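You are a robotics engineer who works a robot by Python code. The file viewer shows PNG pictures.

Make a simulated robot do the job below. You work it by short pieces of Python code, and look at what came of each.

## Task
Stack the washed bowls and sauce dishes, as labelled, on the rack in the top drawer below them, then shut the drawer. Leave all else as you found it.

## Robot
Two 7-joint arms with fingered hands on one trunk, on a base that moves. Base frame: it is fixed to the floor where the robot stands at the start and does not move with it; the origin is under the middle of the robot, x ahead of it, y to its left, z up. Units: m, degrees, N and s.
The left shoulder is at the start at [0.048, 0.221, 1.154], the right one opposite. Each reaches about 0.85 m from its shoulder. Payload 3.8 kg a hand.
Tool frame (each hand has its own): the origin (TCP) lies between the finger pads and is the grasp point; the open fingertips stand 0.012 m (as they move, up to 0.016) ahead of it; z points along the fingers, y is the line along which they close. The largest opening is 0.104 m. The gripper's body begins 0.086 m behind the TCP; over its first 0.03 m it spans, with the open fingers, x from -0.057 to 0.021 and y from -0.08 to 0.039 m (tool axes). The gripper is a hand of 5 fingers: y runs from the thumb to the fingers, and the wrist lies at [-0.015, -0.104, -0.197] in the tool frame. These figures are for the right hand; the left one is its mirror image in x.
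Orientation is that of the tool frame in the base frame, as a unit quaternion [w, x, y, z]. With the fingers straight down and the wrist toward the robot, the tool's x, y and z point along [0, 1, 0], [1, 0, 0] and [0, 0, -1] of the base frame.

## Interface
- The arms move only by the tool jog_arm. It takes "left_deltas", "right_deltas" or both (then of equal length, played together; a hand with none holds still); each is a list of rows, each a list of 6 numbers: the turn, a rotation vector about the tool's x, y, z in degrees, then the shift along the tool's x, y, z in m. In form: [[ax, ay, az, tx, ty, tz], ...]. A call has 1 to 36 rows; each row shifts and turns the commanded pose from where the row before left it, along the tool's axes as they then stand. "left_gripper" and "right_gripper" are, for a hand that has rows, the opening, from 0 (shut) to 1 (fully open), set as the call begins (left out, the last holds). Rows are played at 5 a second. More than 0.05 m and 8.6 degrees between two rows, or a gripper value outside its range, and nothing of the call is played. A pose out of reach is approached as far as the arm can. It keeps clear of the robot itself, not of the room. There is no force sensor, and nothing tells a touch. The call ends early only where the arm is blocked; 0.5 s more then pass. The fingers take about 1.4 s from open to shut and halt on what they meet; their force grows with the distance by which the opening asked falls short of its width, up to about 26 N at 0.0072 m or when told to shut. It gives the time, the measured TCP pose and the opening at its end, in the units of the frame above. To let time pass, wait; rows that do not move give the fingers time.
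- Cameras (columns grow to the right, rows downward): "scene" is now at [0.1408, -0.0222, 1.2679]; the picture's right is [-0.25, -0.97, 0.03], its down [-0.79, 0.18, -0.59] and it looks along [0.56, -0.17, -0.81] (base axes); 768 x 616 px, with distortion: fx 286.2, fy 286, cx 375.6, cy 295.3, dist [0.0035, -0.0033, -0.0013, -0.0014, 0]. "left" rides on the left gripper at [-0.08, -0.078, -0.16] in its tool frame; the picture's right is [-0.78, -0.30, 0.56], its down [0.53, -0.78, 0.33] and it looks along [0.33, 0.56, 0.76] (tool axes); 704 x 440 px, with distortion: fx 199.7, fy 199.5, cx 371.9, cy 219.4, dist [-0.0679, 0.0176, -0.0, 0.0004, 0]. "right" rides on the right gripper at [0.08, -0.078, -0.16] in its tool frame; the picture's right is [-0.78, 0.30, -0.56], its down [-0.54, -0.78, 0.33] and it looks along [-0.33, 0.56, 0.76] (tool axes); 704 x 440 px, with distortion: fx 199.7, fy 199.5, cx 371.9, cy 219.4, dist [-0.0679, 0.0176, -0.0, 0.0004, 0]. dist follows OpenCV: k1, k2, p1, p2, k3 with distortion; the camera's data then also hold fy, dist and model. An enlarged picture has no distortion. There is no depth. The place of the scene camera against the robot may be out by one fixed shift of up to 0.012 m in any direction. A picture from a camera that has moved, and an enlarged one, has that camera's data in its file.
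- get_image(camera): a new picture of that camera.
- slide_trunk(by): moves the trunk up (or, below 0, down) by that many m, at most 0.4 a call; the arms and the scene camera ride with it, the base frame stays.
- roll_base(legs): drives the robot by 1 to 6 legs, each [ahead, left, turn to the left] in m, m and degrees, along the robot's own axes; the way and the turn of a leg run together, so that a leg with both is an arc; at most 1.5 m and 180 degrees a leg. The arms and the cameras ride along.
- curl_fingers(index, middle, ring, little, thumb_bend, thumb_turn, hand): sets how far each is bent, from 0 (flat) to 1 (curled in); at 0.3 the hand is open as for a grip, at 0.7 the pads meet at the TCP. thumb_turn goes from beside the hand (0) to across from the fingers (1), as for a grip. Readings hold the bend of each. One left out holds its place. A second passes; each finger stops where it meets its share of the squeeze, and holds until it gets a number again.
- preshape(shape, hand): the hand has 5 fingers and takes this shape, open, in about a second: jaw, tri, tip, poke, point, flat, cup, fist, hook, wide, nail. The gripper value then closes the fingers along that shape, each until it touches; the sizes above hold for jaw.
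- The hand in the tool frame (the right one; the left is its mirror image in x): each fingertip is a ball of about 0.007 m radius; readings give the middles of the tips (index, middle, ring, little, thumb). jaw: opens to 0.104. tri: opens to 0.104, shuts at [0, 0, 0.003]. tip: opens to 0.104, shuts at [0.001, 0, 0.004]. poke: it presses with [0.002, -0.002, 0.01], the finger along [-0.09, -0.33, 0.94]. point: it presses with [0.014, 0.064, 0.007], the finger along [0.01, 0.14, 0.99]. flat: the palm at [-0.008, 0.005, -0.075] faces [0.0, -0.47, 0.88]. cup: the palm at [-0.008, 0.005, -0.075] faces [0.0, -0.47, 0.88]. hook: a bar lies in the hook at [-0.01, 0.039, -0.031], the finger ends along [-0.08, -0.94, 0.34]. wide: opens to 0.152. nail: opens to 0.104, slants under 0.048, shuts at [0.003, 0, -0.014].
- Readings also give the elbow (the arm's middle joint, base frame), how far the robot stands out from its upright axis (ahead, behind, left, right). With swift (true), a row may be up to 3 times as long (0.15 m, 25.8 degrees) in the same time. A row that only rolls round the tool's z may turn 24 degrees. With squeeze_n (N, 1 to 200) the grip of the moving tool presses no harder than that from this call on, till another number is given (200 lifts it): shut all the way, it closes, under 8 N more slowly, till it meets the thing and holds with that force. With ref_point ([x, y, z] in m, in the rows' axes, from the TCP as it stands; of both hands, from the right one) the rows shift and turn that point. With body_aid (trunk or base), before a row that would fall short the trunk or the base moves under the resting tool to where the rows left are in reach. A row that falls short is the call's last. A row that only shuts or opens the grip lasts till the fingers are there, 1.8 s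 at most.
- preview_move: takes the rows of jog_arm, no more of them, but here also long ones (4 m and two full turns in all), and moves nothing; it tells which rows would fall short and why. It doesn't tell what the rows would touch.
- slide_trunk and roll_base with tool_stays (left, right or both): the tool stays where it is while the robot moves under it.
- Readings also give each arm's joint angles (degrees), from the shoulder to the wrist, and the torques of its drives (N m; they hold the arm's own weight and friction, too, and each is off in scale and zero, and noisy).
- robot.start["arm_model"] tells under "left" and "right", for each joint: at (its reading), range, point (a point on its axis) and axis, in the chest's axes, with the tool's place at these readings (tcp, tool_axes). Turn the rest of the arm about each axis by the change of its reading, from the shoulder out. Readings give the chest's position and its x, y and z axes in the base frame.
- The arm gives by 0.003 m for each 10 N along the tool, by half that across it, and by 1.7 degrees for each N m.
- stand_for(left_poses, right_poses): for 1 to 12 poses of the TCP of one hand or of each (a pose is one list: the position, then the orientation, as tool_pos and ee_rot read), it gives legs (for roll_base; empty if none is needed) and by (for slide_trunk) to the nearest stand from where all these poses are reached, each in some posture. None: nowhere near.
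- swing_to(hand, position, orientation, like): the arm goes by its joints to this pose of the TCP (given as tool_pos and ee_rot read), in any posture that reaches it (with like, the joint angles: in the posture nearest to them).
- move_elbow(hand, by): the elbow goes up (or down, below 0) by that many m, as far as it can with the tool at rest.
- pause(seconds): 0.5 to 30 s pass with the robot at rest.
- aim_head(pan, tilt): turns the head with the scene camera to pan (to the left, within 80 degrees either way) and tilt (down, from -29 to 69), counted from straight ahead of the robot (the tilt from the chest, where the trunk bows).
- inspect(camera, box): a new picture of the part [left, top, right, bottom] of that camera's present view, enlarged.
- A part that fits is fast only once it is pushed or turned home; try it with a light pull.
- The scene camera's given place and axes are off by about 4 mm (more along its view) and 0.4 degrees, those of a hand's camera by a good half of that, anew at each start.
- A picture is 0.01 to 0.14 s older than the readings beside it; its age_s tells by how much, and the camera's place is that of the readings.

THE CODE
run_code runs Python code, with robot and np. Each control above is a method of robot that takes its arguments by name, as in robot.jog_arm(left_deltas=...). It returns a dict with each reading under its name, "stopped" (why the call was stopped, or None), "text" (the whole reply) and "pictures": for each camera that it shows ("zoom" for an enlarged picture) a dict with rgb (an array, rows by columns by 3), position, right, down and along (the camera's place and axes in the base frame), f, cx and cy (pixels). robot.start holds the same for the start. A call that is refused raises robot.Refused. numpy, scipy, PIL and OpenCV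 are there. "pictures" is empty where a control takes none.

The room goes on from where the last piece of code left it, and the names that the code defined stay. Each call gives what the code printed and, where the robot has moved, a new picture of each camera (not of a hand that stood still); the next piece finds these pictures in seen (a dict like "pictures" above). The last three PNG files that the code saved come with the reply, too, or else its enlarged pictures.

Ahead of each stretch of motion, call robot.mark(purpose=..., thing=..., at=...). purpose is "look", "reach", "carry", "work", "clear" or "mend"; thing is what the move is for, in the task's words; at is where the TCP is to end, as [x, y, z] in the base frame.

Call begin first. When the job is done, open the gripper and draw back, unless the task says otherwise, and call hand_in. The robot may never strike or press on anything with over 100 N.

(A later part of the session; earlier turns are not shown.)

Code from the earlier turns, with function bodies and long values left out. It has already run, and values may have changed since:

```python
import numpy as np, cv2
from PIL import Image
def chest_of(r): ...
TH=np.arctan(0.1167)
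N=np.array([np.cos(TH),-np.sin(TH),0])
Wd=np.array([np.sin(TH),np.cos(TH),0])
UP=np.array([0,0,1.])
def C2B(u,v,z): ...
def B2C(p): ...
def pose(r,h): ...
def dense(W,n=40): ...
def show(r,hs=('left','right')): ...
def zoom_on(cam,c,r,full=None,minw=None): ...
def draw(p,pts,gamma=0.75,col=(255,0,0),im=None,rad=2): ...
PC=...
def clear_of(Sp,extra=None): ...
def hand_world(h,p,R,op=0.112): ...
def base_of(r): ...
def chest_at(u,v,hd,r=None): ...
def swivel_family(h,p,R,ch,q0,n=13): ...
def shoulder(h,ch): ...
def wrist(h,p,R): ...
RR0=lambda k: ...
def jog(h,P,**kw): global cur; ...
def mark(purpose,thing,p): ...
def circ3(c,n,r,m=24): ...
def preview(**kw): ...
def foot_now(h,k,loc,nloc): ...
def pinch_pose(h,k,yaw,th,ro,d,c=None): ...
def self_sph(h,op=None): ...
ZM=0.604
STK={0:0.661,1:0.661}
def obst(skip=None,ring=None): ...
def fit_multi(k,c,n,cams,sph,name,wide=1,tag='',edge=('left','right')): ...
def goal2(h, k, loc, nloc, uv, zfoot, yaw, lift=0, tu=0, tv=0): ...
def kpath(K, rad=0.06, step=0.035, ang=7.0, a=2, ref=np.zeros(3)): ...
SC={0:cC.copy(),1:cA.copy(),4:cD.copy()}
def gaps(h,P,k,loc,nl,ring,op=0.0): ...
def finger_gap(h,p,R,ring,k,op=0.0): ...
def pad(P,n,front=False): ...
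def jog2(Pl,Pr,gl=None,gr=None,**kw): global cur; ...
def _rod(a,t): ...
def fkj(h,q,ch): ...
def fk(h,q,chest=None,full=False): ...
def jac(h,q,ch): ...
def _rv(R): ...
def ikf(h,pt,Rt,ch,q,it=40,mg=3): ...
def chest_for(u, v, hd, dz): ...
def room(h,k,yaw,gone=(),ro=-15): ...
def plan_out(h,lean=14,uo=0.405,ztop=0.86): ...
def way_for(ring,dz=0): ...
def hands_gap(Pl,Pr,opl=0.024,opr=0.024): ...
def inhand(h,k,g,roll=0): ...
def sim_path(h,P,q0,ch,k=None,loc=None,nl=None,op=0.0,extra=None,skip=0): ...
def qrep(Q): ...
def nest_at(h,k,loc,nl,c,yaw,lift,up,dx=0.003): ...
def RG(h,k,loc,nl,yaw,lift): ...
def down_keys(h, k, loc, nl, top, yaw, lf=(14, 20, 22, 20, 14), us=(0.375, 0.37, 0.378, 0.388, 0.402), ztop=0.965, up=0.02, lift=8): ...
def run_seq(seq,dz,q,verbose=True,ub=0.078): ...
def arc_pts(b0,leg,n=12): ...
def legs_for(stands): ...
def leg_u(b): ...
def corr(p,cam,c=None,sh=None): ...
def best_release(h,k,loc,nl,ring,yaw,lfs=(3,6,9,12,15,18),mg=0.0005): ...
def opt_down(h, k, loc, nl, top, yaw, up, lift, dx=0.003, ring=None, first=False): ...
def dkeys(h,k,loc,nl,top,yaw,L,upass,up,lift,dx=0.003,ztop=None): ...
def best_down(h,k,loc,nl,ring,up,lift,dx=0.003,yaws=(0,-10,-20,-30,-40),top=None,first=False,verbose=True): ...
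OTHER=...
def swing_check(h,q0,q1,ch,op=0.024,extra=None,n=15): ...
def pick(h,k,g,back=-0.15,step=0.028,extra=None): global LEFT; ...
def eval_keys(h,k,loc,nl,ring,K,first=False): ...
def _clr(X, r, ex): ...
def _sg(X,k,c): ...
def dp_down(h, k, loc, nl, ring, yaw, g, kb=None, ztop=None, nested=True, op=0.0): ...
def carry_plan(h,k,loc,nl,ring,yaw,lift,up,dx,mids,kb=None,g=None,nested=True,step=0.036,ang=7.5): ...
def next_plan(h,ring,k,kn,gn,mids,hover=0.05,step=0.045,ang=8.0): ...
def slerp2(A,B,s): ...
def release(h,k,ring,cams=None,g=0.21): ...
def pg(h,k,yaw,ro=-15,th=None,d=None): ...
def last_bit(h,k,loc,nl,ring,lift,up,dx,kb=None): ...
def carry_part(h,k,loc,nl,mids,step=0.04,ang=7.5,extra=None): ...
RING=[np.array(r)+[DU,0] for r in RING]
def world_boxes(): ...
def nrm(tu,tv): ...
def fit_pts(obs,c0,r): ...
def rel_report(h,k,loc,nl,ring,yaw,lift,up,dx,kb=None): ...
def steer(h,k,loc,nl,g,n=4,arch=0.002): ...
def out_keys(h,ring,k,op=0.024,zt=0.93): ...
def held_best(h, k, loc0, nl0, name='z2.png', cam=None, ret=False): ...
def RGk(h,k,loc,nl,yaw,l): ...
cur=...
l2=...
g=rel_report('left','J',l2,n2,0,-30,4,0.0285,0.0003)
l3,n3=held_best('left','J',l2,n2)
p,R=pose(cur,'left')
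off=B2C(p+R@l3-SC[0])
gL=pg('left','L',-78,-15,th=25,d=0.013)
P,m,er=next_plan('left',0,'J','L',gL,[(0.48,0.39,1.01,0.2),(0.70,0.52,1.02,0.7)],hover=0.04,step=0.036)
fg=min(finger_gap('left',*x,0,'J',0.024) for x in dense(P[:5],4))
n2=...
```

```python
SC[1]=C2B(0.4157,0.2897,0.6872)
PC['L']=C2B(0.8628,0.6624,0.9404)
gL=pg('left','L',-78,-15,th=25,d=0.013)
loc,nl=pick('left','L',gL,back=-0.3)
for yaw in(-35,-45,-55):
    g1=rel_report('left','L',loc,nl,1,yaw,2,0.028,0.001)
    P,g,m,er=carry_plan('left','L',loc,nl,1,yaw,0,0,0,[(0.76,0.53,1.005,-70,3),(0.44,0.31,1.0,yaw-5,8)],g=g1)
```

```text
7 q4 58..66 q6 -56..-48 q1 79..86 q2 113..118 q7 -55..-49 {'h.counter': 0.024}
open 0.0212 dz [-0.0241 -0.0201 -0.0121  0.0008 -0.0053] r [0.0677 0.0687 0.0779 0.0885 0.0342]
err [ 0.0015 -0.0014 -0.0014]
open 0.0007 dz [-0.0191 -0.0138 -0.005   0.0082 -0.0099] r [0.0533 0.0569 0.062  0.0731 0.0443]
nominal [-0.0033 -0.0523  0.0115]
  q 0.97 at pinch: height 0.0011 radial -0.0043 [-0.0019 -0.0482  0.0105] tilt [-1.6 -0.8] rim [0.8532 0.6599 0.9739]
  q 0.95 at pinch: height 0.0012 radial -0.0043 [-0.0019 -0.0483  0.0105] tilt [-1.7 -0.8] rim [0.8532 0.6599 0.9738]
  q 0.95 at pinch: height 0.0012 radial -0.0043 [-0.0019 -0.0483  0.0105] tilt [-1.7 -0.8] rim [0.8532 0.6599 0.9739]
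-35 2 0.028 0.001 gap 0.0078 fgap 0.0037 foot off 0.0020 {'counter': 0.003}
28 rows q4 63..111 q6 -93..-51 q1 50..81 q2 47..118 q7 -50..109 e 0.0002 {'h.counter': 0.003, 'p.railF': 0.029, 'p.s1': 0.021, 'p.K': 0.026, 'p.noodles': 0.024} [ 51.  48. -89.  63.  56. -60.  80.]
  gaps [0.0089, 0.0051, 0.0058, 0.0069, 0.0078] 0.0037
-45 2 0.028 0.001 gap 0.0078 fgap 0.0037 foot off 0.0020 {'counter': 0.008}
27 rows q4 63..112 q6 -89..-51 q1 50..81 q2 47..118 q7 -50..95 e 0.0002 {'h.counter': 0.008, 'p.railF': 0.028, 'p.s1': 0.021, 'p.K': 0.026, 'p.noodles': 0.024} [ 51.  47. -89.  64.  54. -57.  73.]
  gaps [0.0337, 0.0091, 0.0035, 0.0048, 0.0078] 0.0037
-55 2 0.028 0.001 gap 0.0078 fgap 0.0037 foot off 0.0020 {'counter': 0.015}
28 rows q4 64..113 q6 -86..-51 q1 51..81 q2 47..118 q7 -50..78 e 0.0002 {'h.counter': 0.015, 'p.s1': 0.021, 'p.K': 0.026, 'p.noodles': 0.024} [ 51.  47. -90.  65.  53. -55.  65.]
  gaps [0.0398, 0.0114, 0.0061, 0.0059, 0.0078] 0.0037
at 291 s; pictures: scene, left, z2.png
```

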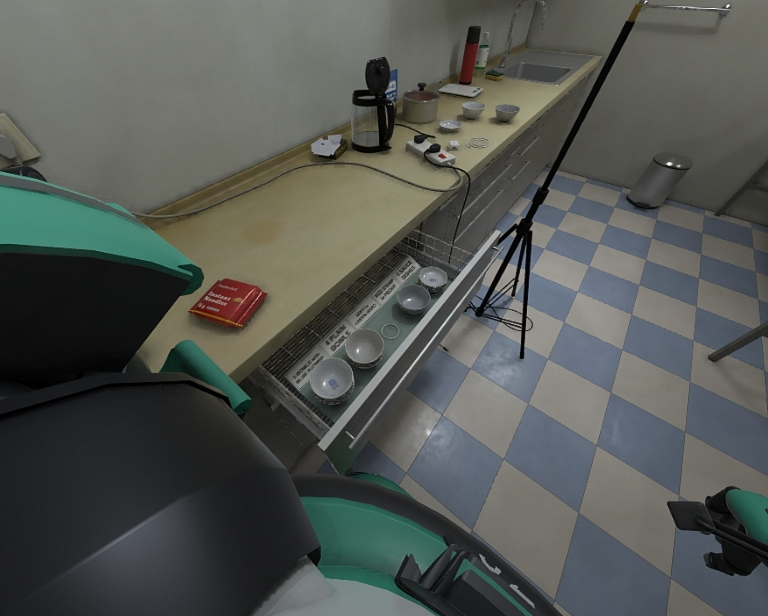

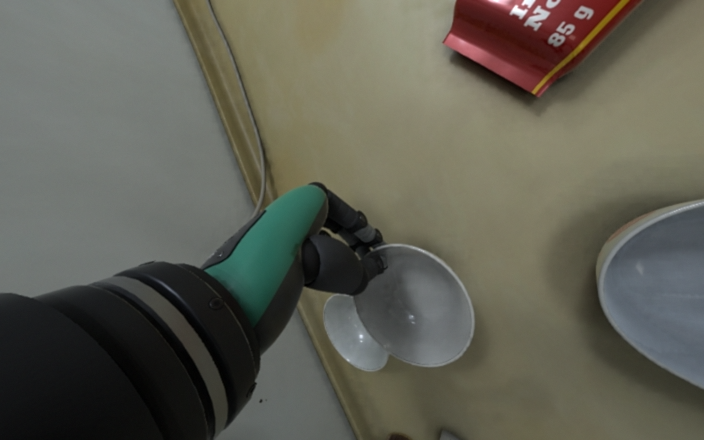

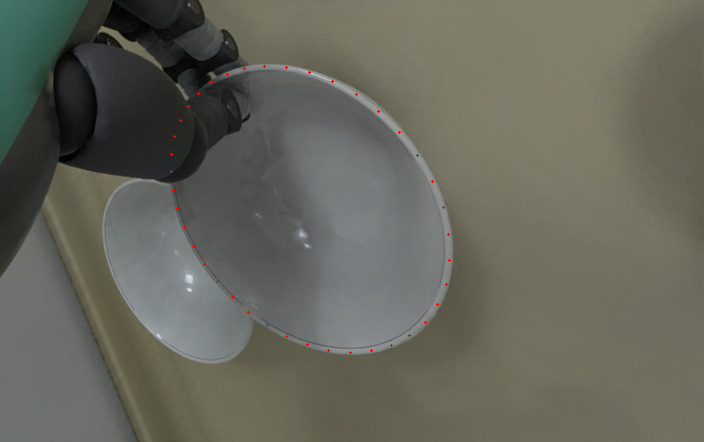

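```python
yaw=-65
g1=rel_report('left','L',loc,nl,1,yaw,2,0.031,0.0005)
P,g,m,er=carry_plan('left','L',loc,nl,1,yaw,0,0,0,[(0.76,0.53,1.01,-74,3),(0.44,0.31,1.0,yaw,8)],g=g1)
if m>0.014 and er<0.002 and preview(left=P):
    mark('carry','plain bowl',g1[0]-UP*0.005); jog('left',P); show(cur,['left']);print(B2C(pose(cur,'left')[0]-g1[0]).round(4))
    l2,n2=held_best('left','L',loc,nl); held_best('left','L',loc,nl,'z1.png','scene')
```

```text
-65 2 0.031 0.0005 gap 0.0088 fgap 0.0067 foot off 0.0015 {'face': 0.026, 'counter': 0.023}
28 rows q4 66..114 q6 -82..-51 q1 51..81 q2 47..118 q7 -50..62 e 0.0002 {'h.face': 0.026, 'h.counter': 0.023, 'p.s1': 0.022, 'p.K': 0.026, 'p.noodles': 0.026} [ 51.  48. -90.  67.  51. -53.  58.]
  gaps [0.0513, 0.0193, 0.0116, 0.0094, 0.0088] 0.0067
t 296.6 stopped None base [0.142, 0.6667, -96.9] chest [0.1405, 0.6889, 1.2804] [-0.1166, -0.9927, -0.0311] trunk [-0.352, 0.105]
left uvz [0.4357 0.245  0.7093] [-0.21, 0.965, 0.139, 0.079] open 0.0 q [51.3, 48.0, -90.0, 66.8, 51.4, -52.9, 57.5] tq [13.45, 4.17, 5.68, 0.33, -0.32, -0.05, -0.02] elbow [0.5312, 0.4347, 1.1388]
[-0.0003 -0.0011 -0.0004]
  q 0.80 at pinch: height 0.0007 radial 0.0021 [-0.0032 -0.0487  0.0141] tilt [-3.6  3.2] rim [0.414  0.2905 0.7146]
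  q 0.80 at pinch: height -0.0015 radial 0.0017 [-0.0033 -0.049   0.0128] tilt [-4.4  3.9] rim [0.4137 0.2902 0.7158]
  q 0.79 at pinch: height -0.0004 radial 0.0019 [-0.0032 -0.0488  0.0134] tilt [-4.   3.5] rim [0.4139 0.2904 0.7152]
  q 0.76 at pinch: height -0.0099 radial 0.0057 [-0.0048 -0.0561  0.0074] tilt [-6.4  3.4] rim [0.4092 0.2932 0.7232]
  q 0.75 at pinch: height -0.0099 radial 0.0058 [-0.0048 -0.0562  0.0073] tilt [-6.3  3.4] rim [0.4091 0.2933 0.7233]
  q 0.74 at pinch: height -0.0104 radial 0.0060 [-0.0048 -0.0566  0.0069] tilt [-6.2  3.4] rim [0.409  0.2935 0.7237]
at 297 s; pictures: scene, left, z2.png, z1.png
```

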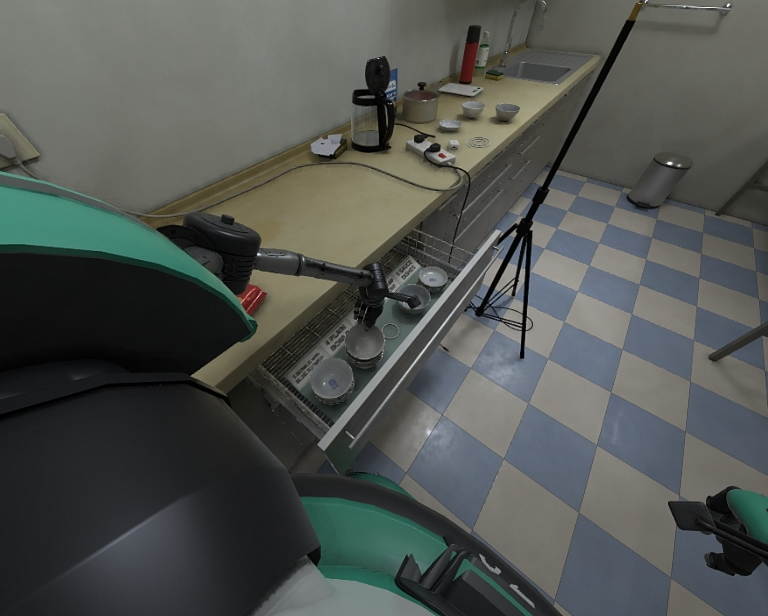

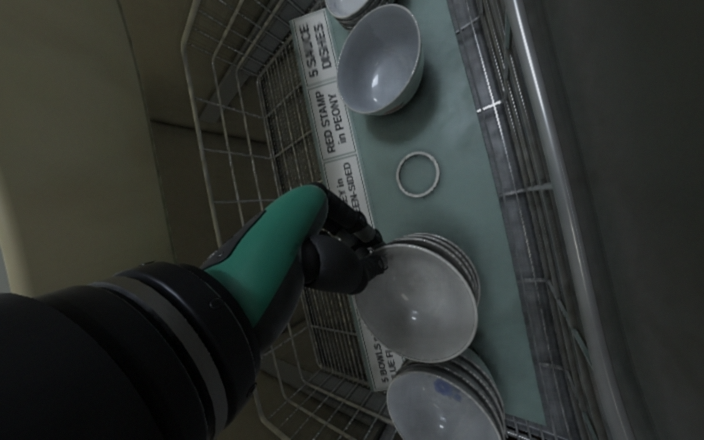

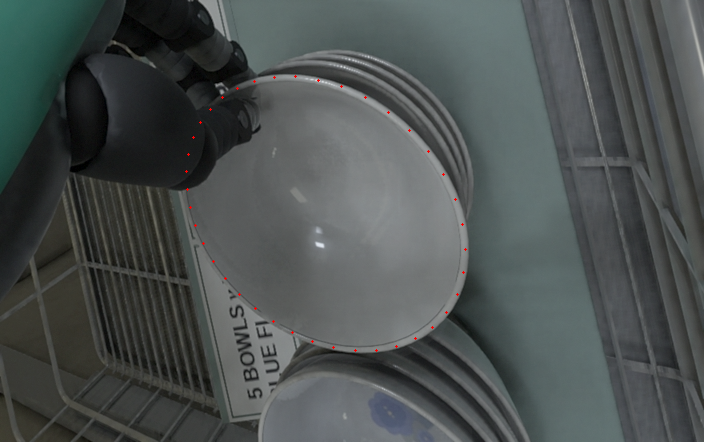

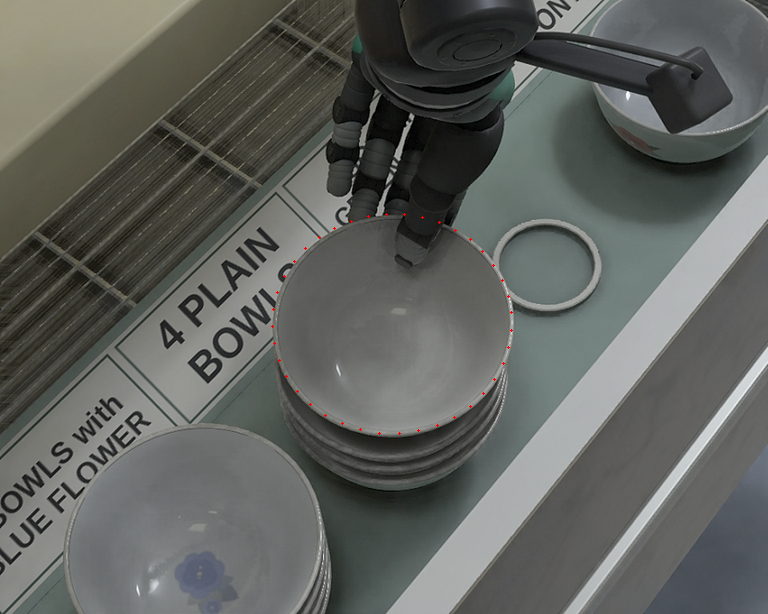

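```python
g=rel_report('left','L',l2,n2,1,-65,2,0.0255,0.0003)
P=steer('left','L',l2,n2,g,n=3,arch=0)
mark('carry','plain bowl',g[0]); jog('left',P); print(B2C(pose(cur,'left')[0]-g[0]).round(4))
l3,n3=held_best('left','L',l2,n2)
p,R=pose(cur,'left');off=B2C(p+R@l3-SC[1]);print(off)
if np.hypot(*off[:2])<0.0035:
    SC[1]=SC[1]+UP*0.0135;STK[1]=0.705
    c2,n2=release('left','L',1)
for th,y,ro in((27,-108,-32),(27,-108,-34),(27,-100,-33)):
    g=pg('left','K',y,ro,th=th,d=0.012);Sx=hand_world('left',*g,0.024)
    print(th,y,ro,np.linalg.norm(wrist('left',*g)-shoulder('left',chest_of(cur))).round(4),{a:x for a,x in clear_of(Sx,{**obst('K'),**OTHER}).items() if x<0.09},'cam',B2C(Sx[-5,:3]).round(3))
```

```text
-65 2 0.0255 0.0003 gap 0.0063 fgap 0.0022 foot off 0.0013 {'counter': 0.019}
[-0.0001  0.0023 -0.0011]
  q 0.82 at pinch: height -0.0014 radial -0.0003 [-0.0037 -0.0489  0.0129] tilt [-1.3  1.9] rim [0.4147 0.2921 0.7127]
  q 0.79 at pinch: height -0.0027 radial -0.0005 [-0.0038 -0.0491  0.012 ] tilt [-1.7  2.4] rim [0.4145 0.2918 0.7135]
  q 0.79 at pinch: height -0.0029 radial -0.0005 [-0.0038 -0.0491  0.0119] tilt [-1.7  2.5] rim [0.4145 0.2918 0.7136]
[-0.001   0.0024  0.0255]
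open 0.0222
   left rim [0.4165 0.292  0.7001] foot [0.4198 0.288  0.6441] tilt [-3.3  4.1] q 0.85
   scene rim [0.4139 0.2915 0.705 ] foot [0.4196 0.2873 0.6493] tilt [-5.8  4.2] q 0.81
L L rim [0.4152 0.2917 0.7025] foot [0.4197 0.2877 0.6467] tilt [-4.5  4.1]
27 -108 -32 0.6127 {'counter': 0.023} cam [0.815 0.722 1.056]
27 -108 -34 0.6083 {'counter': 0.023} cam [0.813 0.726 1.05 ]
27 -100 -33 0.6117 {'counter': 0.023} cam [0.811 0.702 1.053]
at 299 s; pictures: scene, left, z2.png, z1.png
```

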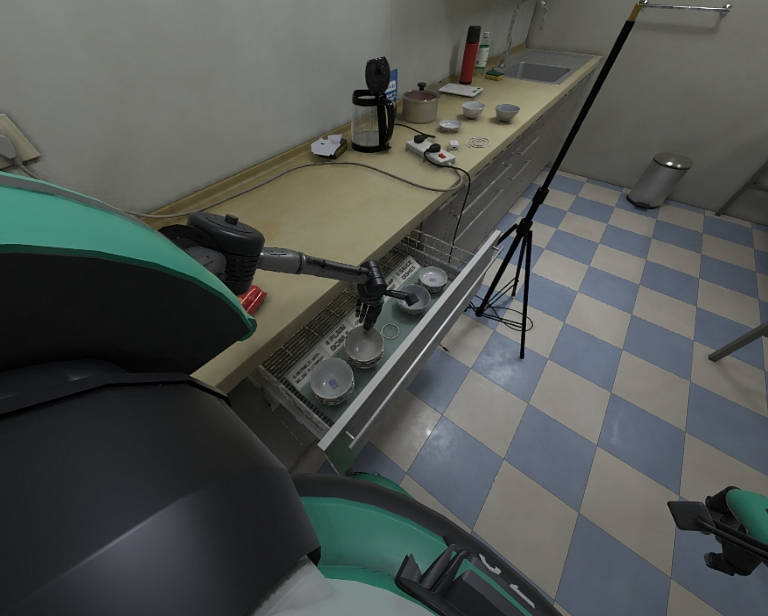

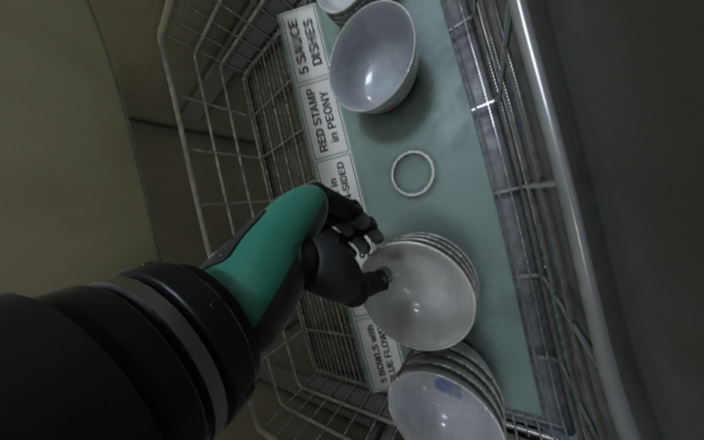

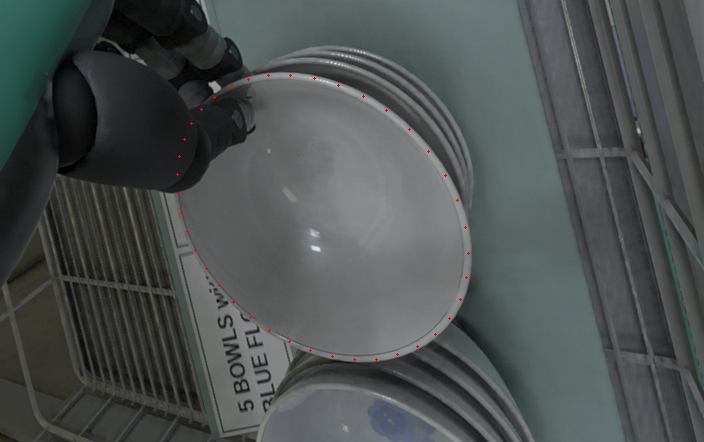

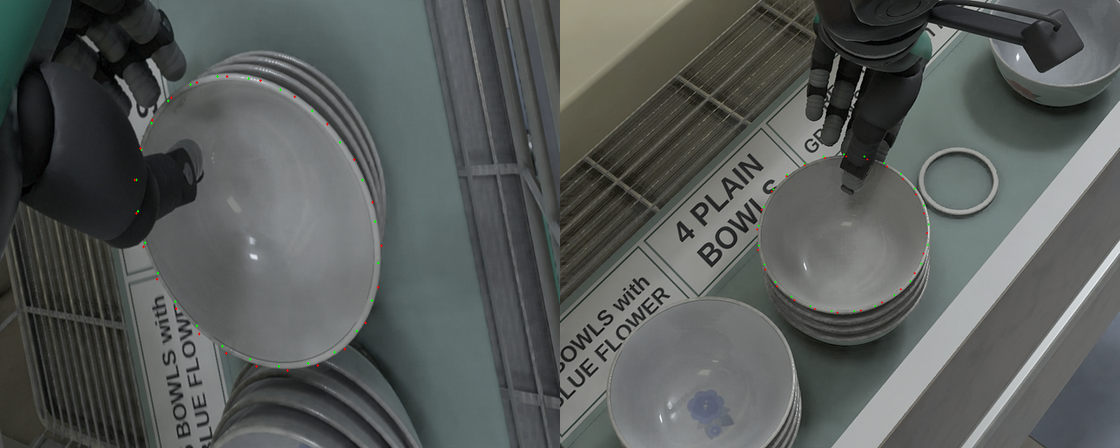

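```python
SC[1]=C2B(0.4158,0.2915,0.7005)
gK=pg('left','K',-108,-34,th=26.5,d=0.014)
P,m,er=next_plan('left',1,'L','K',gK,[(0.47,0.27,1.01,0.15),(0.74,0.50,1.02,0.7)],hover=0.04,step=0.045)
fg=min(finger_gap('left',*x,1,'L',0.024) for x in dense(P[:5],4));print(fg)
if m>0.012 and er<0.002 and fg>0.0025 and preview(left=P):
    mark('reach','green-sided bowl',gK[0]); jog('left',P); show(cur,['left']);print(B2C(PC['K']))
    c2,n2=fit_multi('K',PC['K'],UP,['left'],self_sph('left'),'z1.png',1,'K')
    c3,n3=fit_multi('L',SC[1],nrm(-3,4),['scene'],self_sph('left'),'z2.png',1,'L')
    pS=corr(zoom_on('scene',SC[1]-UP*0.02,0.05),'scene')
    Image.fromarray(draw(pS,circ3(C2B(0.415,0.2901,0.6605),UP,RR0('A'),48),rad=1)).save('a.png')
```

```text
25 rows q4 54..116 q6 -82..-43 q1 51..97 q2 46..129 q7 -109..63 e 0.0001 {'h.face': 0.023, 'h.counter': 0.018} [  97.  121. -108.   55.  110.  -50. -110.]
  fingers [0.0049, 0.0048, 0.0051, 0.0064, 0.0088, 0.0126, 0.0229]
0.004805255560800927
t 304.3 stopped None base [0.142, 0.6667, -96.9] chest [0.1411, 0.6915, 1.2835] [-0.1166, -0.9928, -0.0291] trunk [-0.352, 0.105]
left uvz [0.9388 0.6409 0.9907] [-0.153, 0.896, -0.262, 0.324] open 0.0217 q [98.3, 121.4, -108.1, 54.7, 109.4, -50.4, -109.4] tq [-3.85, -2.37, 6.52, -0.4, 0.25, 0.5, 0.1] elbow [0.6327, 0.7204, 1.259]
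[0.975  0.6933 0.9402]
   left rim [0.9749 0.6946 0.9403] foot [0.9749 0.6945 0.8841] tilt [-0.1  0. ] q 1.0
K K rim [0.9749 0.6946 0.9403] foot [0.9749 0.6945 0.8841] tilt [-0.1  0. ]
   scene rim [0.4155 0.2894 0.6998] foot [0.4191 0.2847 0.6439] tilt [-3.7  4.8] q 0.98
L L rim [0.4155 0.2894 0.6998] foot [0.4191 0.2847 0.6439] tilt [-3.7  4.8]
at 304 s; pictures: scene, left, z1.png, z2.png, a.png
```

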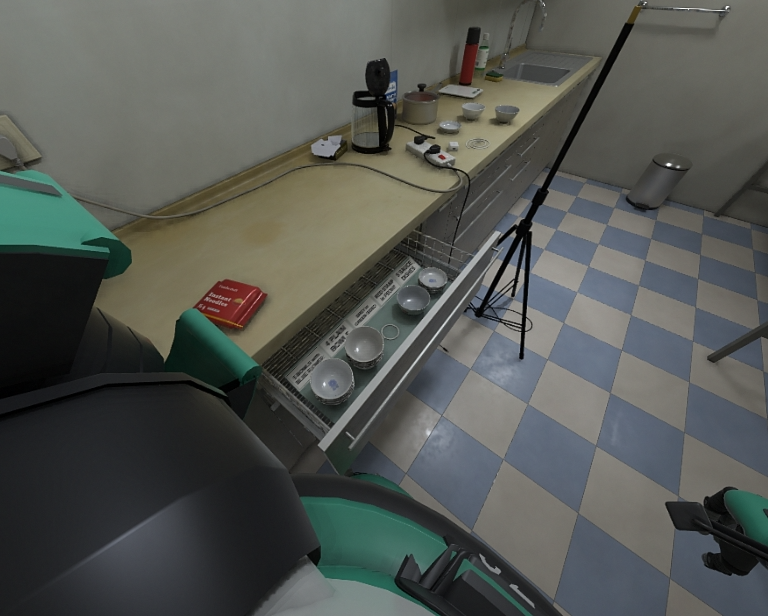

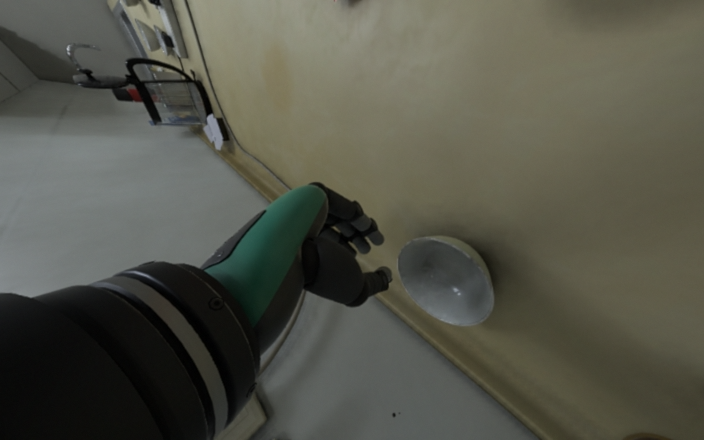

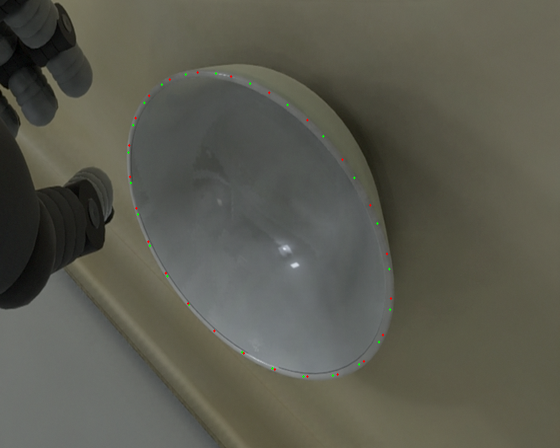

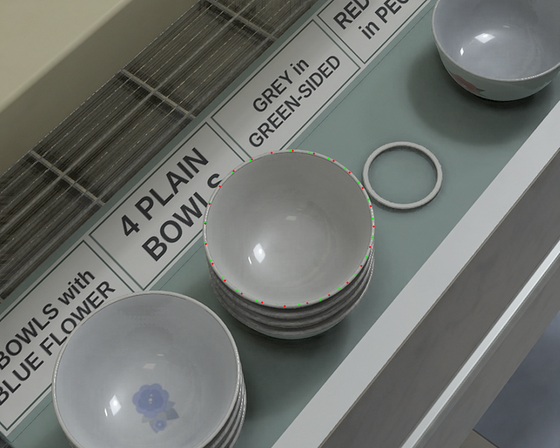

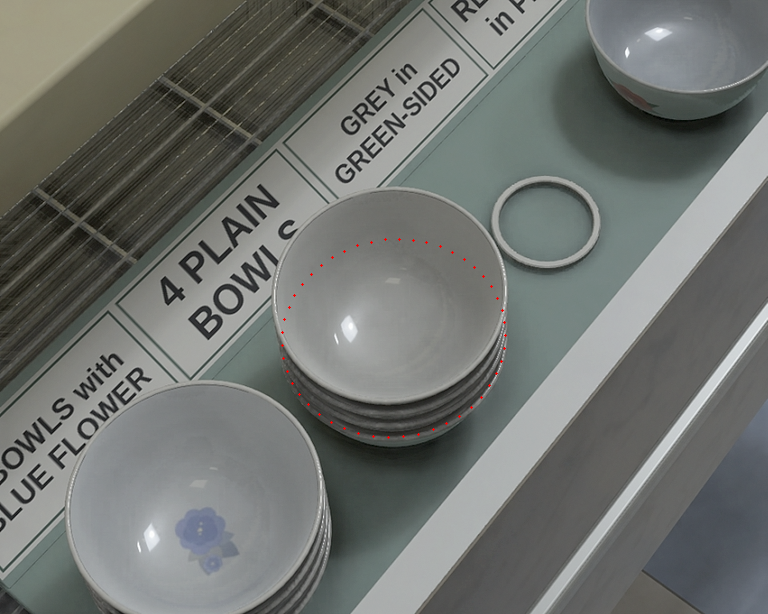

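```python
SC[1]=C2B(0.4157,0.290,0.7003);STK[1]=0.707
ch2=chest_at(0.058,0.44,-90)
gK=pg('left','K',-108,-34,th=26.5,d=0.014);l,n=inhand('left','K',gK)
gk=goal2('left','K',l,n,RING[2],ZM,-25);q0,e=ikf('left',*gk,ch2,[45,50,-92,70,50,-70,85]);print(q0.round(),e)
for y,ro in((-10,-15),(-40,-15),(-70,-15)):
    gM=pinch_pose('left','M',y,21,ro,0.013)
    K=[gk,(C2B(0.42,0.14,0.75),gk[1]),(C2B(0.42,0.14,0.96),gk[1]),(C2B(0.66,0.30,1.02),slerp2(gk[1],gM[1],0.6)),(C2B(0.72,0.55,1.03),gM[1]),(gM[0]+UP*0.05,gM[1]),gM]
    Q,b,er=sim_path('left',kpath(K,step=0.045),q0,ch2,op=0.024);print(y,qrep(Q),'e %.4f'%er,Q[-1].round(),B2C(fk('left',Q[-1],ch2,True)[2][3]).round(2),np.linalg.norm(wrist('left',*gM)-shoulder('left',ch2)).round(3))
    fam,_=swivel_family('left',*gM,ch2,Q[-1])
    for a,(q,e) in fam:
        if e<0.01 and a%30==0: print('   ',a,q.round(),B2C(fk('left',q,ch2,True)[2][3]).round(2))
```

```text
[ 42.  41. -91.  53.  59. -69.  77.] 0.00019459260066451064
-10 q4 53..120 q6 -104..-20 q1 14..68 q2 40..145 q7 -13..88 e 0.0002 [  56.  142. -134.   84.  132.  -20.  -13.] [0.47 0.61 1.39] 0.502
    150 [  62.  146. -131.   84.  117.  -25.   -5.] [0.46 0.64 1.38]
-40 q4 53..122 q6 -104..-11 q1 9..67 q2 40..145 q7 -69..88 e 0.0226 [  54.  145. -134.   90.  162.  -17.  -70.] [0.46 0.62 1.4 ] 0.481
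-70 q4 53..124 q6 -104..-12 q1 17..68 q2 40..145 q7 -96..88 e 0.0451 [  58.  145. -132.   90.  159.  -24.  -96.] [0.46 0.63 1.39] 0.468
at 304 s; pictures: none, as the robot has not moved
```

```python
ch2=chest_at(0.058,0.48,-90)
q0,e=ikf('left',*gk,ch2,[45,50,-92,70,50,-70,85]);print(q0.round(),e,np.linalg.norm(wrist('left',*gk)-shoulder('left',ch2)).round(3))
for y,ro in((0,-15),(-15,-15),(-30,-15)):
    gM=pinch_pose('left','M',y,21,ro,0.013)
    K=[gk,(C2B(0.42,0.14,0.75),gk[1]),(C2B(0.42,0.14,0.96),gk[1]),(C2B(0.70,0.30,1.02),slerp2(gk[1],gM[1],0.6)),(C2B(0.76,0.55,1.02),gM[1]),(gM[0]+UP*0.05,gM[1]),gM]
    Q,b,er=sim_path('left',kpath(K,step=0.045),q0,ch2,op=0.024);print(y,qrep(Q),'e %.4f'%er,Q[-1].round(),np.linalg.norm(wrist('left',*gM)-shoulder('left',ch2)).round(3))
PC['K']=C2B(0.975,0.6943,0.9402)
gK=pg('left','K',-108,-34,th=26.5,d=0.014)
loc,nl=pick('left','K',gK,back=-0.3)
```

```text
[ 45.  32. -89.  37.  62. -68.  69.] 0.0001327207743878213 0.608
0 q4 36..109 q6 -106..-25 q1 44..72 q2 31..145 q7 14..84 e 0.0001 [  56.  141. -129.   87.  113.  -25.   16.] 0.491
-15 q4 36..110 q6 -106..-18 q1 42..72 q2 31..145 q7 -6..84 e 0.0002 [  52.  141. -129.   90.  124.  -18.   -6.] 0.48
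-30 q4 36..111 q6 -106..-13 q1 38..73 q2 31..145 q7 -37..84 e 0.0001 [  50.  141. -130.   93.  143.  -14.  -37.] 0.469
7 q4 35..54 q6 -50..-47 q1 98..119 q2 114..121 q7 -122..-109 {'h.counter': 0.021}
open 0.0217 dz [-0.0253 -0.0169 -0.0071  0.0091 -0.0065] r [0.0624 0.0676 0.0759 0.0876 0.0326]
err [ 0.0002  0.0003 -0.0004]
open 0.0 dz [-0.0206 -0.0111  0.0027  0.0179 -0.0109] r [0.0501 0.0558 0.0614 0.0726 0.0424]
nominal [-0.0053 -0.05    0.0106]
  q 0.95 at pinch: height 0.0010 radial 0.0015 [-0.0114 -0.0496  0.0108] tilt [-5.  4.] rim [0.959  0.6974 0.9714]
  q 0.95 at pinch: height 0.0011 radial 0.0015 [-0.0114 -0.0496  0.0109] tilt [-5.  4.] rim [0.959  0.6974 0.9713]
  q 0.92 at pinch: height 0.0010 radial 0.0015 [-0.0114 -0.0496  0.0109] tilt [-5.  4.] rim [0.959  0.6974 0.9713]
at 309 s; pictures: scene, left, z2.png
```

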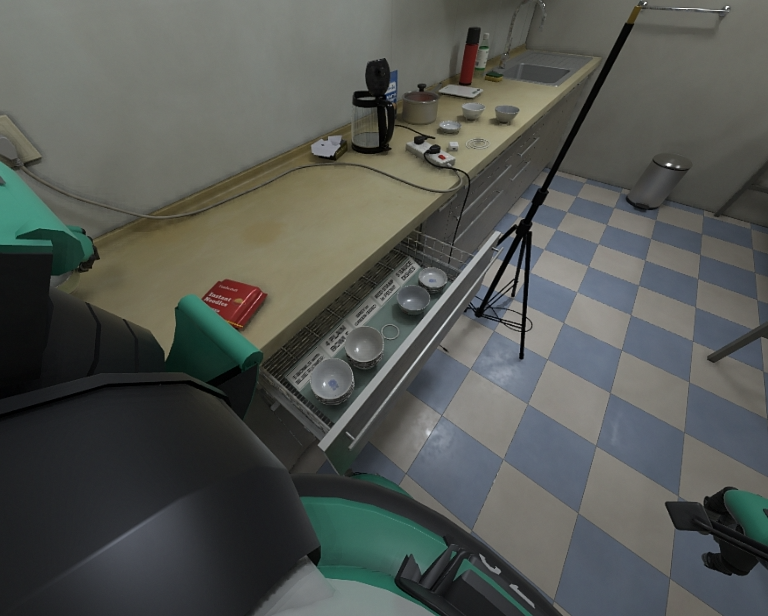

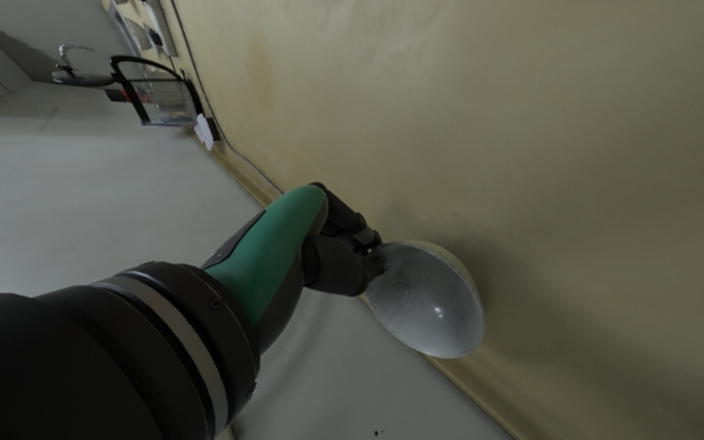

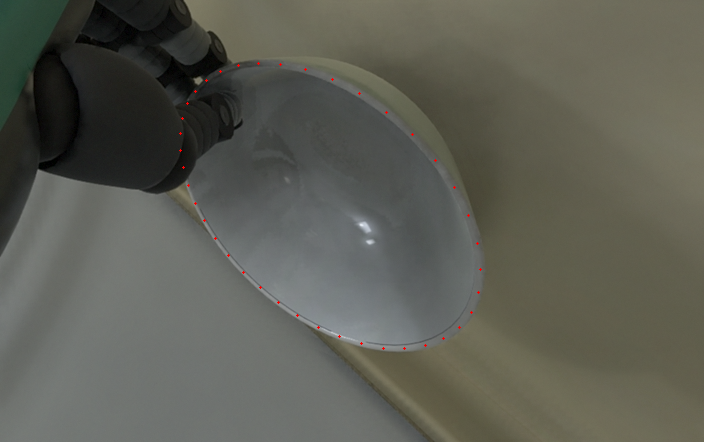

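```python
P,m,er=carry_part('left','K',loc,nl,[(0.84,0.56,1.0,-78,5),(0.57,0.37,1.0,-30,8)])
if m>0.012 and er<0.002 and preview(left=P):
    mark('carry','green-sided bowl',C2B(RING[2][0]+0.045,RING[2][1]-0.02,0.65)); jog('left',P)
    L,pts=legs_for([(0.056,0.472,-90)]);print(L)
    cur=robot.roll_base(legs=L); show(cur,['left']);b=base_of(cur);print(B2C(np.r_[b[:2],0]),b[2]+np.degrees(TH))
    l2,n2=held_best('left','K',loc,nl)
    print(B2C(SC[3]));c0,n0=fit_multi('B',SC[3],UP,['scene'],self_sph('left'),'z1.png',1,'B')
    for yaw in(-20,-26,-32):
        g=goal2('left','K',l2,n2,RING[2],ZM+0.014,yaw);K,c,prof=dp_down('left','K',l2,n2,2,yaw,g,nested=False)
        print(yaw,round(c,1),{a:x for a,x in eval_keys('left','K',l2,n2,2,K+[(g[0]-UP*0.014,g[1])]).items() if x[0]<0.025},np.linalg.norm(wrist('left',*g)-UP*0.014-shoulder('left',chest_of(cur))).round(3))
```

```text
15 rows q4 47..98 q6 -91..-42 q1 74..105 q2 87..119 q7 -115..53 e 0.0002 {'p.counter': 0.029, 'p.noodles': 0.021} [ 76.  87. -87.  98.  61. -91.  54.]
[[0.20668188952402342, -0.0073238774889807295, 0.24369074813969863]]
t 314.6 stopped None base [0.1073, 0.4667, -96.5] chest [0.1104, 0.4881, 1.2833] [-0.1131, -0.9932, -0.0278] trunk [-0.354, 0.102]
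left uvz [0.611  0.1404 0.9953] [-0.256, 0.89, 0.349, 0.146] open 0.0 q [72.2, 87.0, -82.9, 97.0, 61.1, -91.1, 53.5] tq [8.9, 4.19, 7.76, -0.07, -0.55, -0.25, 0.02] elbow [0.6085, 0.3441, 1.2701]
[0.0525 0.476  0.    ] -89.8436907481397
  q 0.90 at pinch: height -0.0001 radial -0.0016 [-0.012  -0.0486  0.0082] tilt [-5.4  3.5] rim [0.5663 0.1638 1.0005]
  q 0.89 at pinch: height -0.0001 radial -0.0016 [-0.012  -0.0486  0.0081] tilt [-5.4  3.5] rim [0.5663 0.1638 1.0005]
  q 0.89 at pinch: height -0.0002 radial -0.0016 [-0.012  -0.0486  0.0081] tilt [-5.4  3.5] rim [0.5663 0.1637 1.0005]
[0.4133 0.0366 0.6655]
   scene rim [0.4126 0.0357 0.6648] foot [0.4124 0.0356 0.6038] tilt [0.2 0.1] q 1.0
B B rim [0.4126 0.0357 0.6648] foot [0.4124 0.0356 0.6038] tilt [0.2 0.1]
-20 6.4 {'h.counter': (0.014, 23), 'p.railF': (0.021, 22), 'c.face': (0.019, 23), 'p.s2': (0.016, 33), 'p.s4': (0.016, 37)} 0.583
-26 6.1 {'h.counter': (0.015, 22), 'p.railF': (0.023, 22), 'c.face': (0.017, 24), 'p.s2': (0.016, 33), 'p.s4': (0.016, 37), 'h.s4': (0.022, 39)} 0.581
-32 6.4 {'h.counter': (0.016, 22), 'c.face': (0.014, 24), 'p.s2': (0.016, 30), 'p.s4': (0.016, 37), 'h.s4': (0.013, 39)} 0.578
at 315 s; pictures: scene, right, left, z2.png, z1.png
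```

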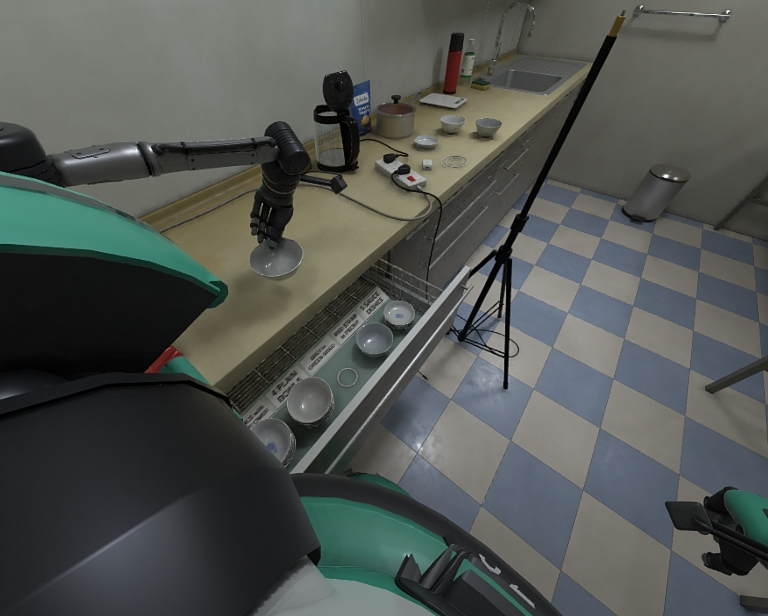

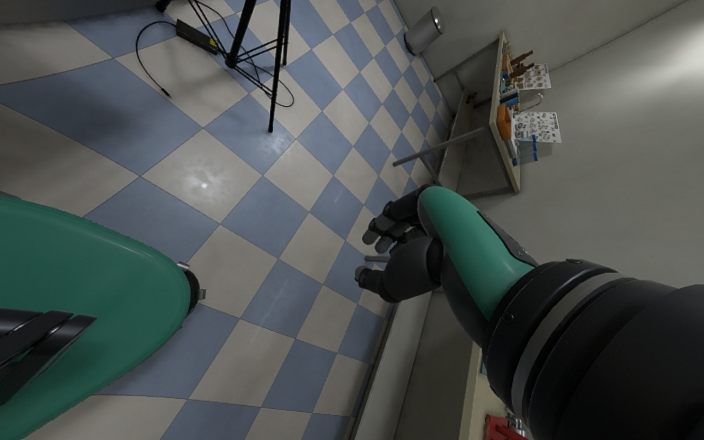

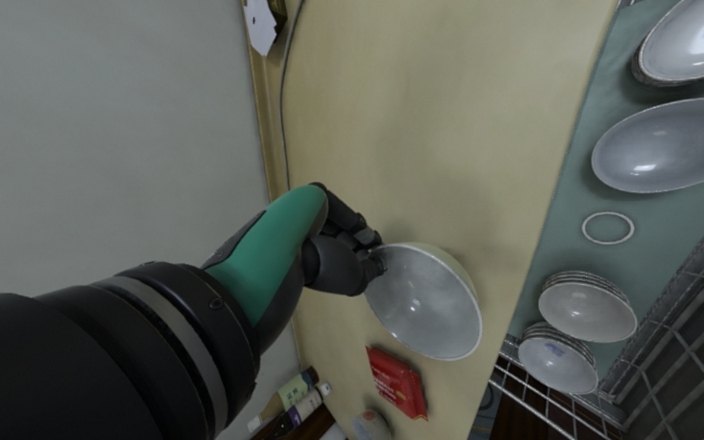

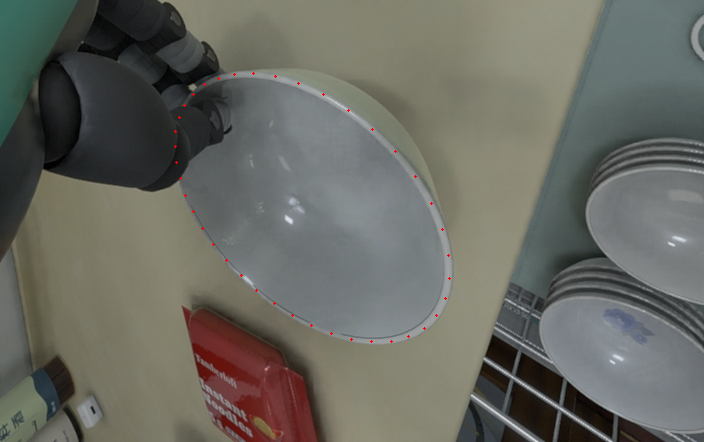

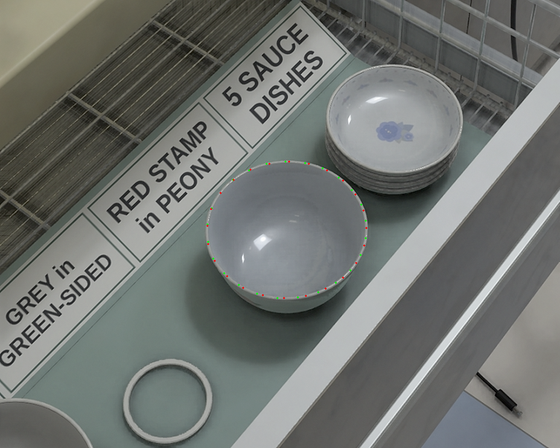

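```python
def stacks(skip=None): return {'s%d'%(i+1):(B2C(SC[i])[:2],0.0565 if i<4 else 0.0515,z) for i,z in STK.items() if i!=skip}
loc=(loc+l2)/2;nl=(nl+n2)/np.linalg.norm(nl+n2);yaw=-23
g1=goal2('left','K',loc,nl,RING[2],ZM+0.015,yaw)
P,g,m,er=carry_plan('left','K',loc,nl,2,yaw,0,0,0,[(0.43,0.165,0.995,yaw,6)],g=g1,nested=False,step=0.028)
if m>0.0105 and er<0.002 and preview(left=P):
    mark('carry','green-sided bowl',g1[0]-UP*0.015); jog('left',P); show(cur,['left']);print(B2C(pose(cur,'left')[0]-g1[0]).round(4))
    l2,n2=held_best('left','K',loc,nl); l4,n4=held_best('left','K',loc,nl,'z1.png','scene')
    print(foot_now('left','K',l2,n2),foot_now('left','K',l4,n4),RING[2])
```

```text
21 rows q4 57..113 q6 -104..-63 q1 45..72 q2 44..87 q7 53..101 e 0.0002 {'h.face': 0.019, 'h.counter': 0.014, 'p.railF': 0.021, 'p.s2': 0.013, 'p.s4': 0.018} [ 46.  45. -93.  58.  61. -64.  75.]
t 319.5 stopped None base [0.1072, 0.4668, -96.5] chest [0.1107, 0.4865, 1.2827] [-0.1132, -0.9931, -0.0296] trunk [-0.354, 0.102]
left uvz [0.4592 0.1441 0.6635] [-0.31, 0.868, 0.374, 0.1] open 0.0 q [45.1, 44.5, -91.4, 57.4, 59.8, -64.2, 74.4] tq [12.58, 6.13, 3.76, 0.12, -0.22, -0.59, 0.01] elbow [0.4906, 0.2472, 1.1152]
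[-0.0003 -0.0016 -0.0011]
  q 0.85 at pinch: height 0.0000 radial -0.0009 [-0.006  -0.0496  0.0099] tilt [4.  2.6] rim [0.416  0.168  0.6763]
  q 0.82 at pinch: height -0.0005 radial -0.0010 [-0.006  -0.0497  0.0095] tilt [3.9 2.8] rim [0.416  0.1678 0.6766]
  q 0.68 at pinch: height -0.0003 radial -0.0026 [-0.0094 -0.0484  0.0054] tilt [4.4 0.8] rim [0.4154 0.1625 0.6779]
  q 0.66 at pinch: height -0.0000 radial 0.0001 [-0.0061 -0.0504  0.0109] tilt [3.4 2.7] rim [0.4153 0.1688 0.6758]
  q 0.65 at pinch: height 0.0002 radial -0.0001 [-0.0063 -0.05    0.011 ] tilt [3.2 2.6] rim [0.4154 0.1686 0.6755]
  q 0.65 at pinch: height -0.0001 radial 0.0001 [-0.0061 -0.0504  0.0109] tilt [3.3 2.7] rim [0.4153 0.1688 0.6758]
(array([0.4121, 0.1655, 0.6203]), array([3.9988, 2.5501])) (array([0.4119, 0.1661, 0.6198]), array([3.3943, 2.7179])) [0.4132 0.1653]
at 320 s; pictures: scene, left, z2.png, z1.png
```

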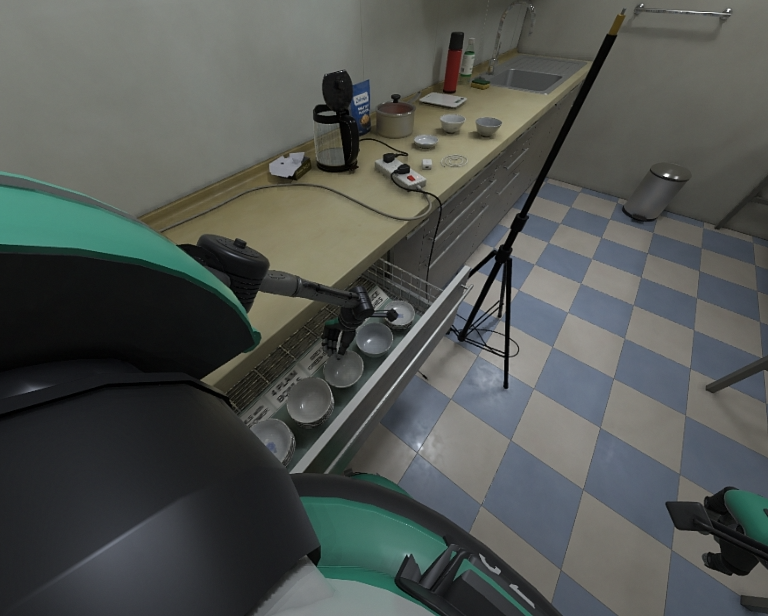

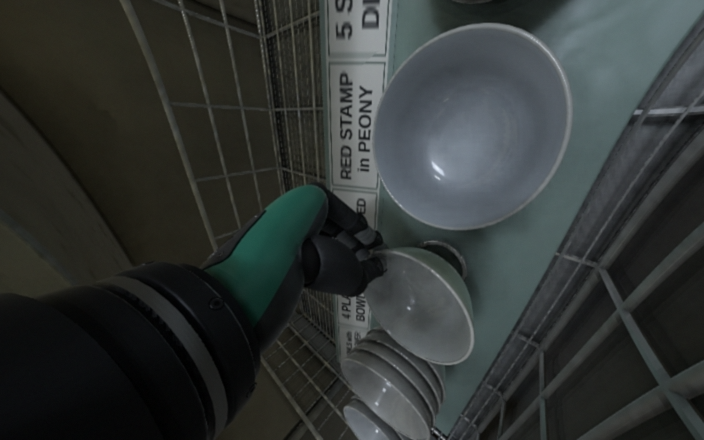

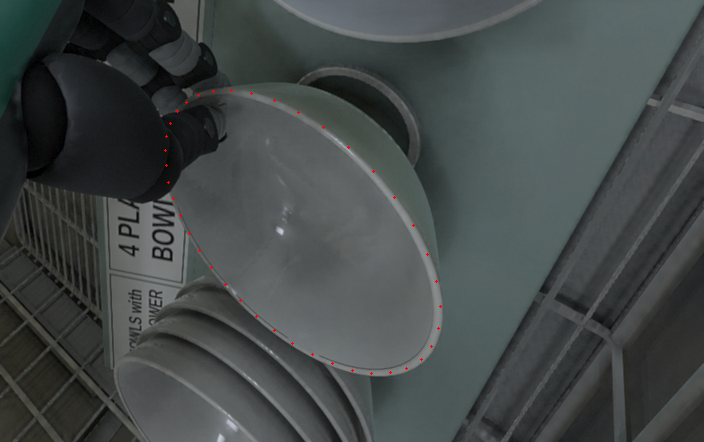

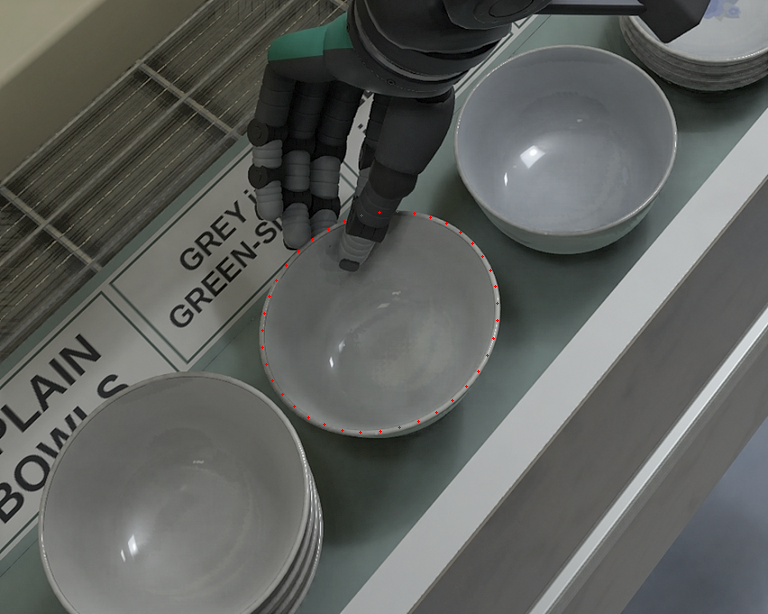

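```python
p,R=pose(cur,'left');e=-(R@l2);yaw=np.degrees(np.arctan2(e@Wd,e@N));print(yaw)
ga=goal2('left','K',l2,n2,RING[2],ZM+0.008,yaw);g=goal2('left','K',l2,n2,RING[2],ZM+0.0003,yaw)
P=steer('left','K',l2,n2,ga,n=3,arch=0)+[(g[0]+UP*0.003,g[1]),g]
print(eval_keys('left','K',l2,n2,2,P))
mark('carry','green-sided bowl',g[0]); jog('left',P); print(B2C(pose(cur,'left')[0]-g[0]).round(4))
l3,n3=held_best('left','K',l2,n2); l4,n4=held_best('left','K',l2,n2,'z1.png','scene')
print(foot_now('left','K',l3,n3),foot_now('left','K',l4,n4),RING[2])
```

```text
-28.970297639925626
{'p.s2': (0.01, 0), 'p.s4': (0.016, 9), 'h.s4': (0.02, 15)}
[ 0.0011 -0.0001  0.0006]
  q 0.87 at pinch: height -0.0006 radial 0.0021 [-0.0057 -0.0516  0.0111] tilt [-0.2  0.1] rim [0.413  0.1669 0.6615]
  q 0.87 at pinch: height -0.0007 radial 0.0021 [-0.0057 -0.0516  0.0111] tilt [-0.2  0.1] rim [0.413  0.1669 0.6615]
  q 0.82 at pinch: height -0.0026 radial -0.0003 [-0.0076 -0.0504  0.0056] tilt [0.7 0.1] rim [0.413  0.1617 0.6642]
  q 0.73 at pinch: height -0.0007 radial 0.0027 [-0.0065 -0.052   0.0113] tilt [-0.7  0.1] rim [0.4122 0.1667 0.6611]
  q 0.73 at pinch: height -0.0008 radial 0.0029 [-0.0063 -0.0522  0.0112] tilt [-0.6  0.1] rim [0.412  0.1669 0.6613]
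  q 0.73 at pinch: height -0.0009 radial 0.0029 [-0.0063 -0.0523  0.0111] tilt [-0.5  0.1] rim [0.412  0.1669 0.6615]
(array([0.4132, 0.1669, 0.6053]), array([-0.2346,  0.0757])) (array([0.4128, 0.1666, 0.6049]), array([-0.6741,  0.1459])) [0.4132 0.1653]
at 321 s; pictures: scene, left, z2.png, z1.png
```

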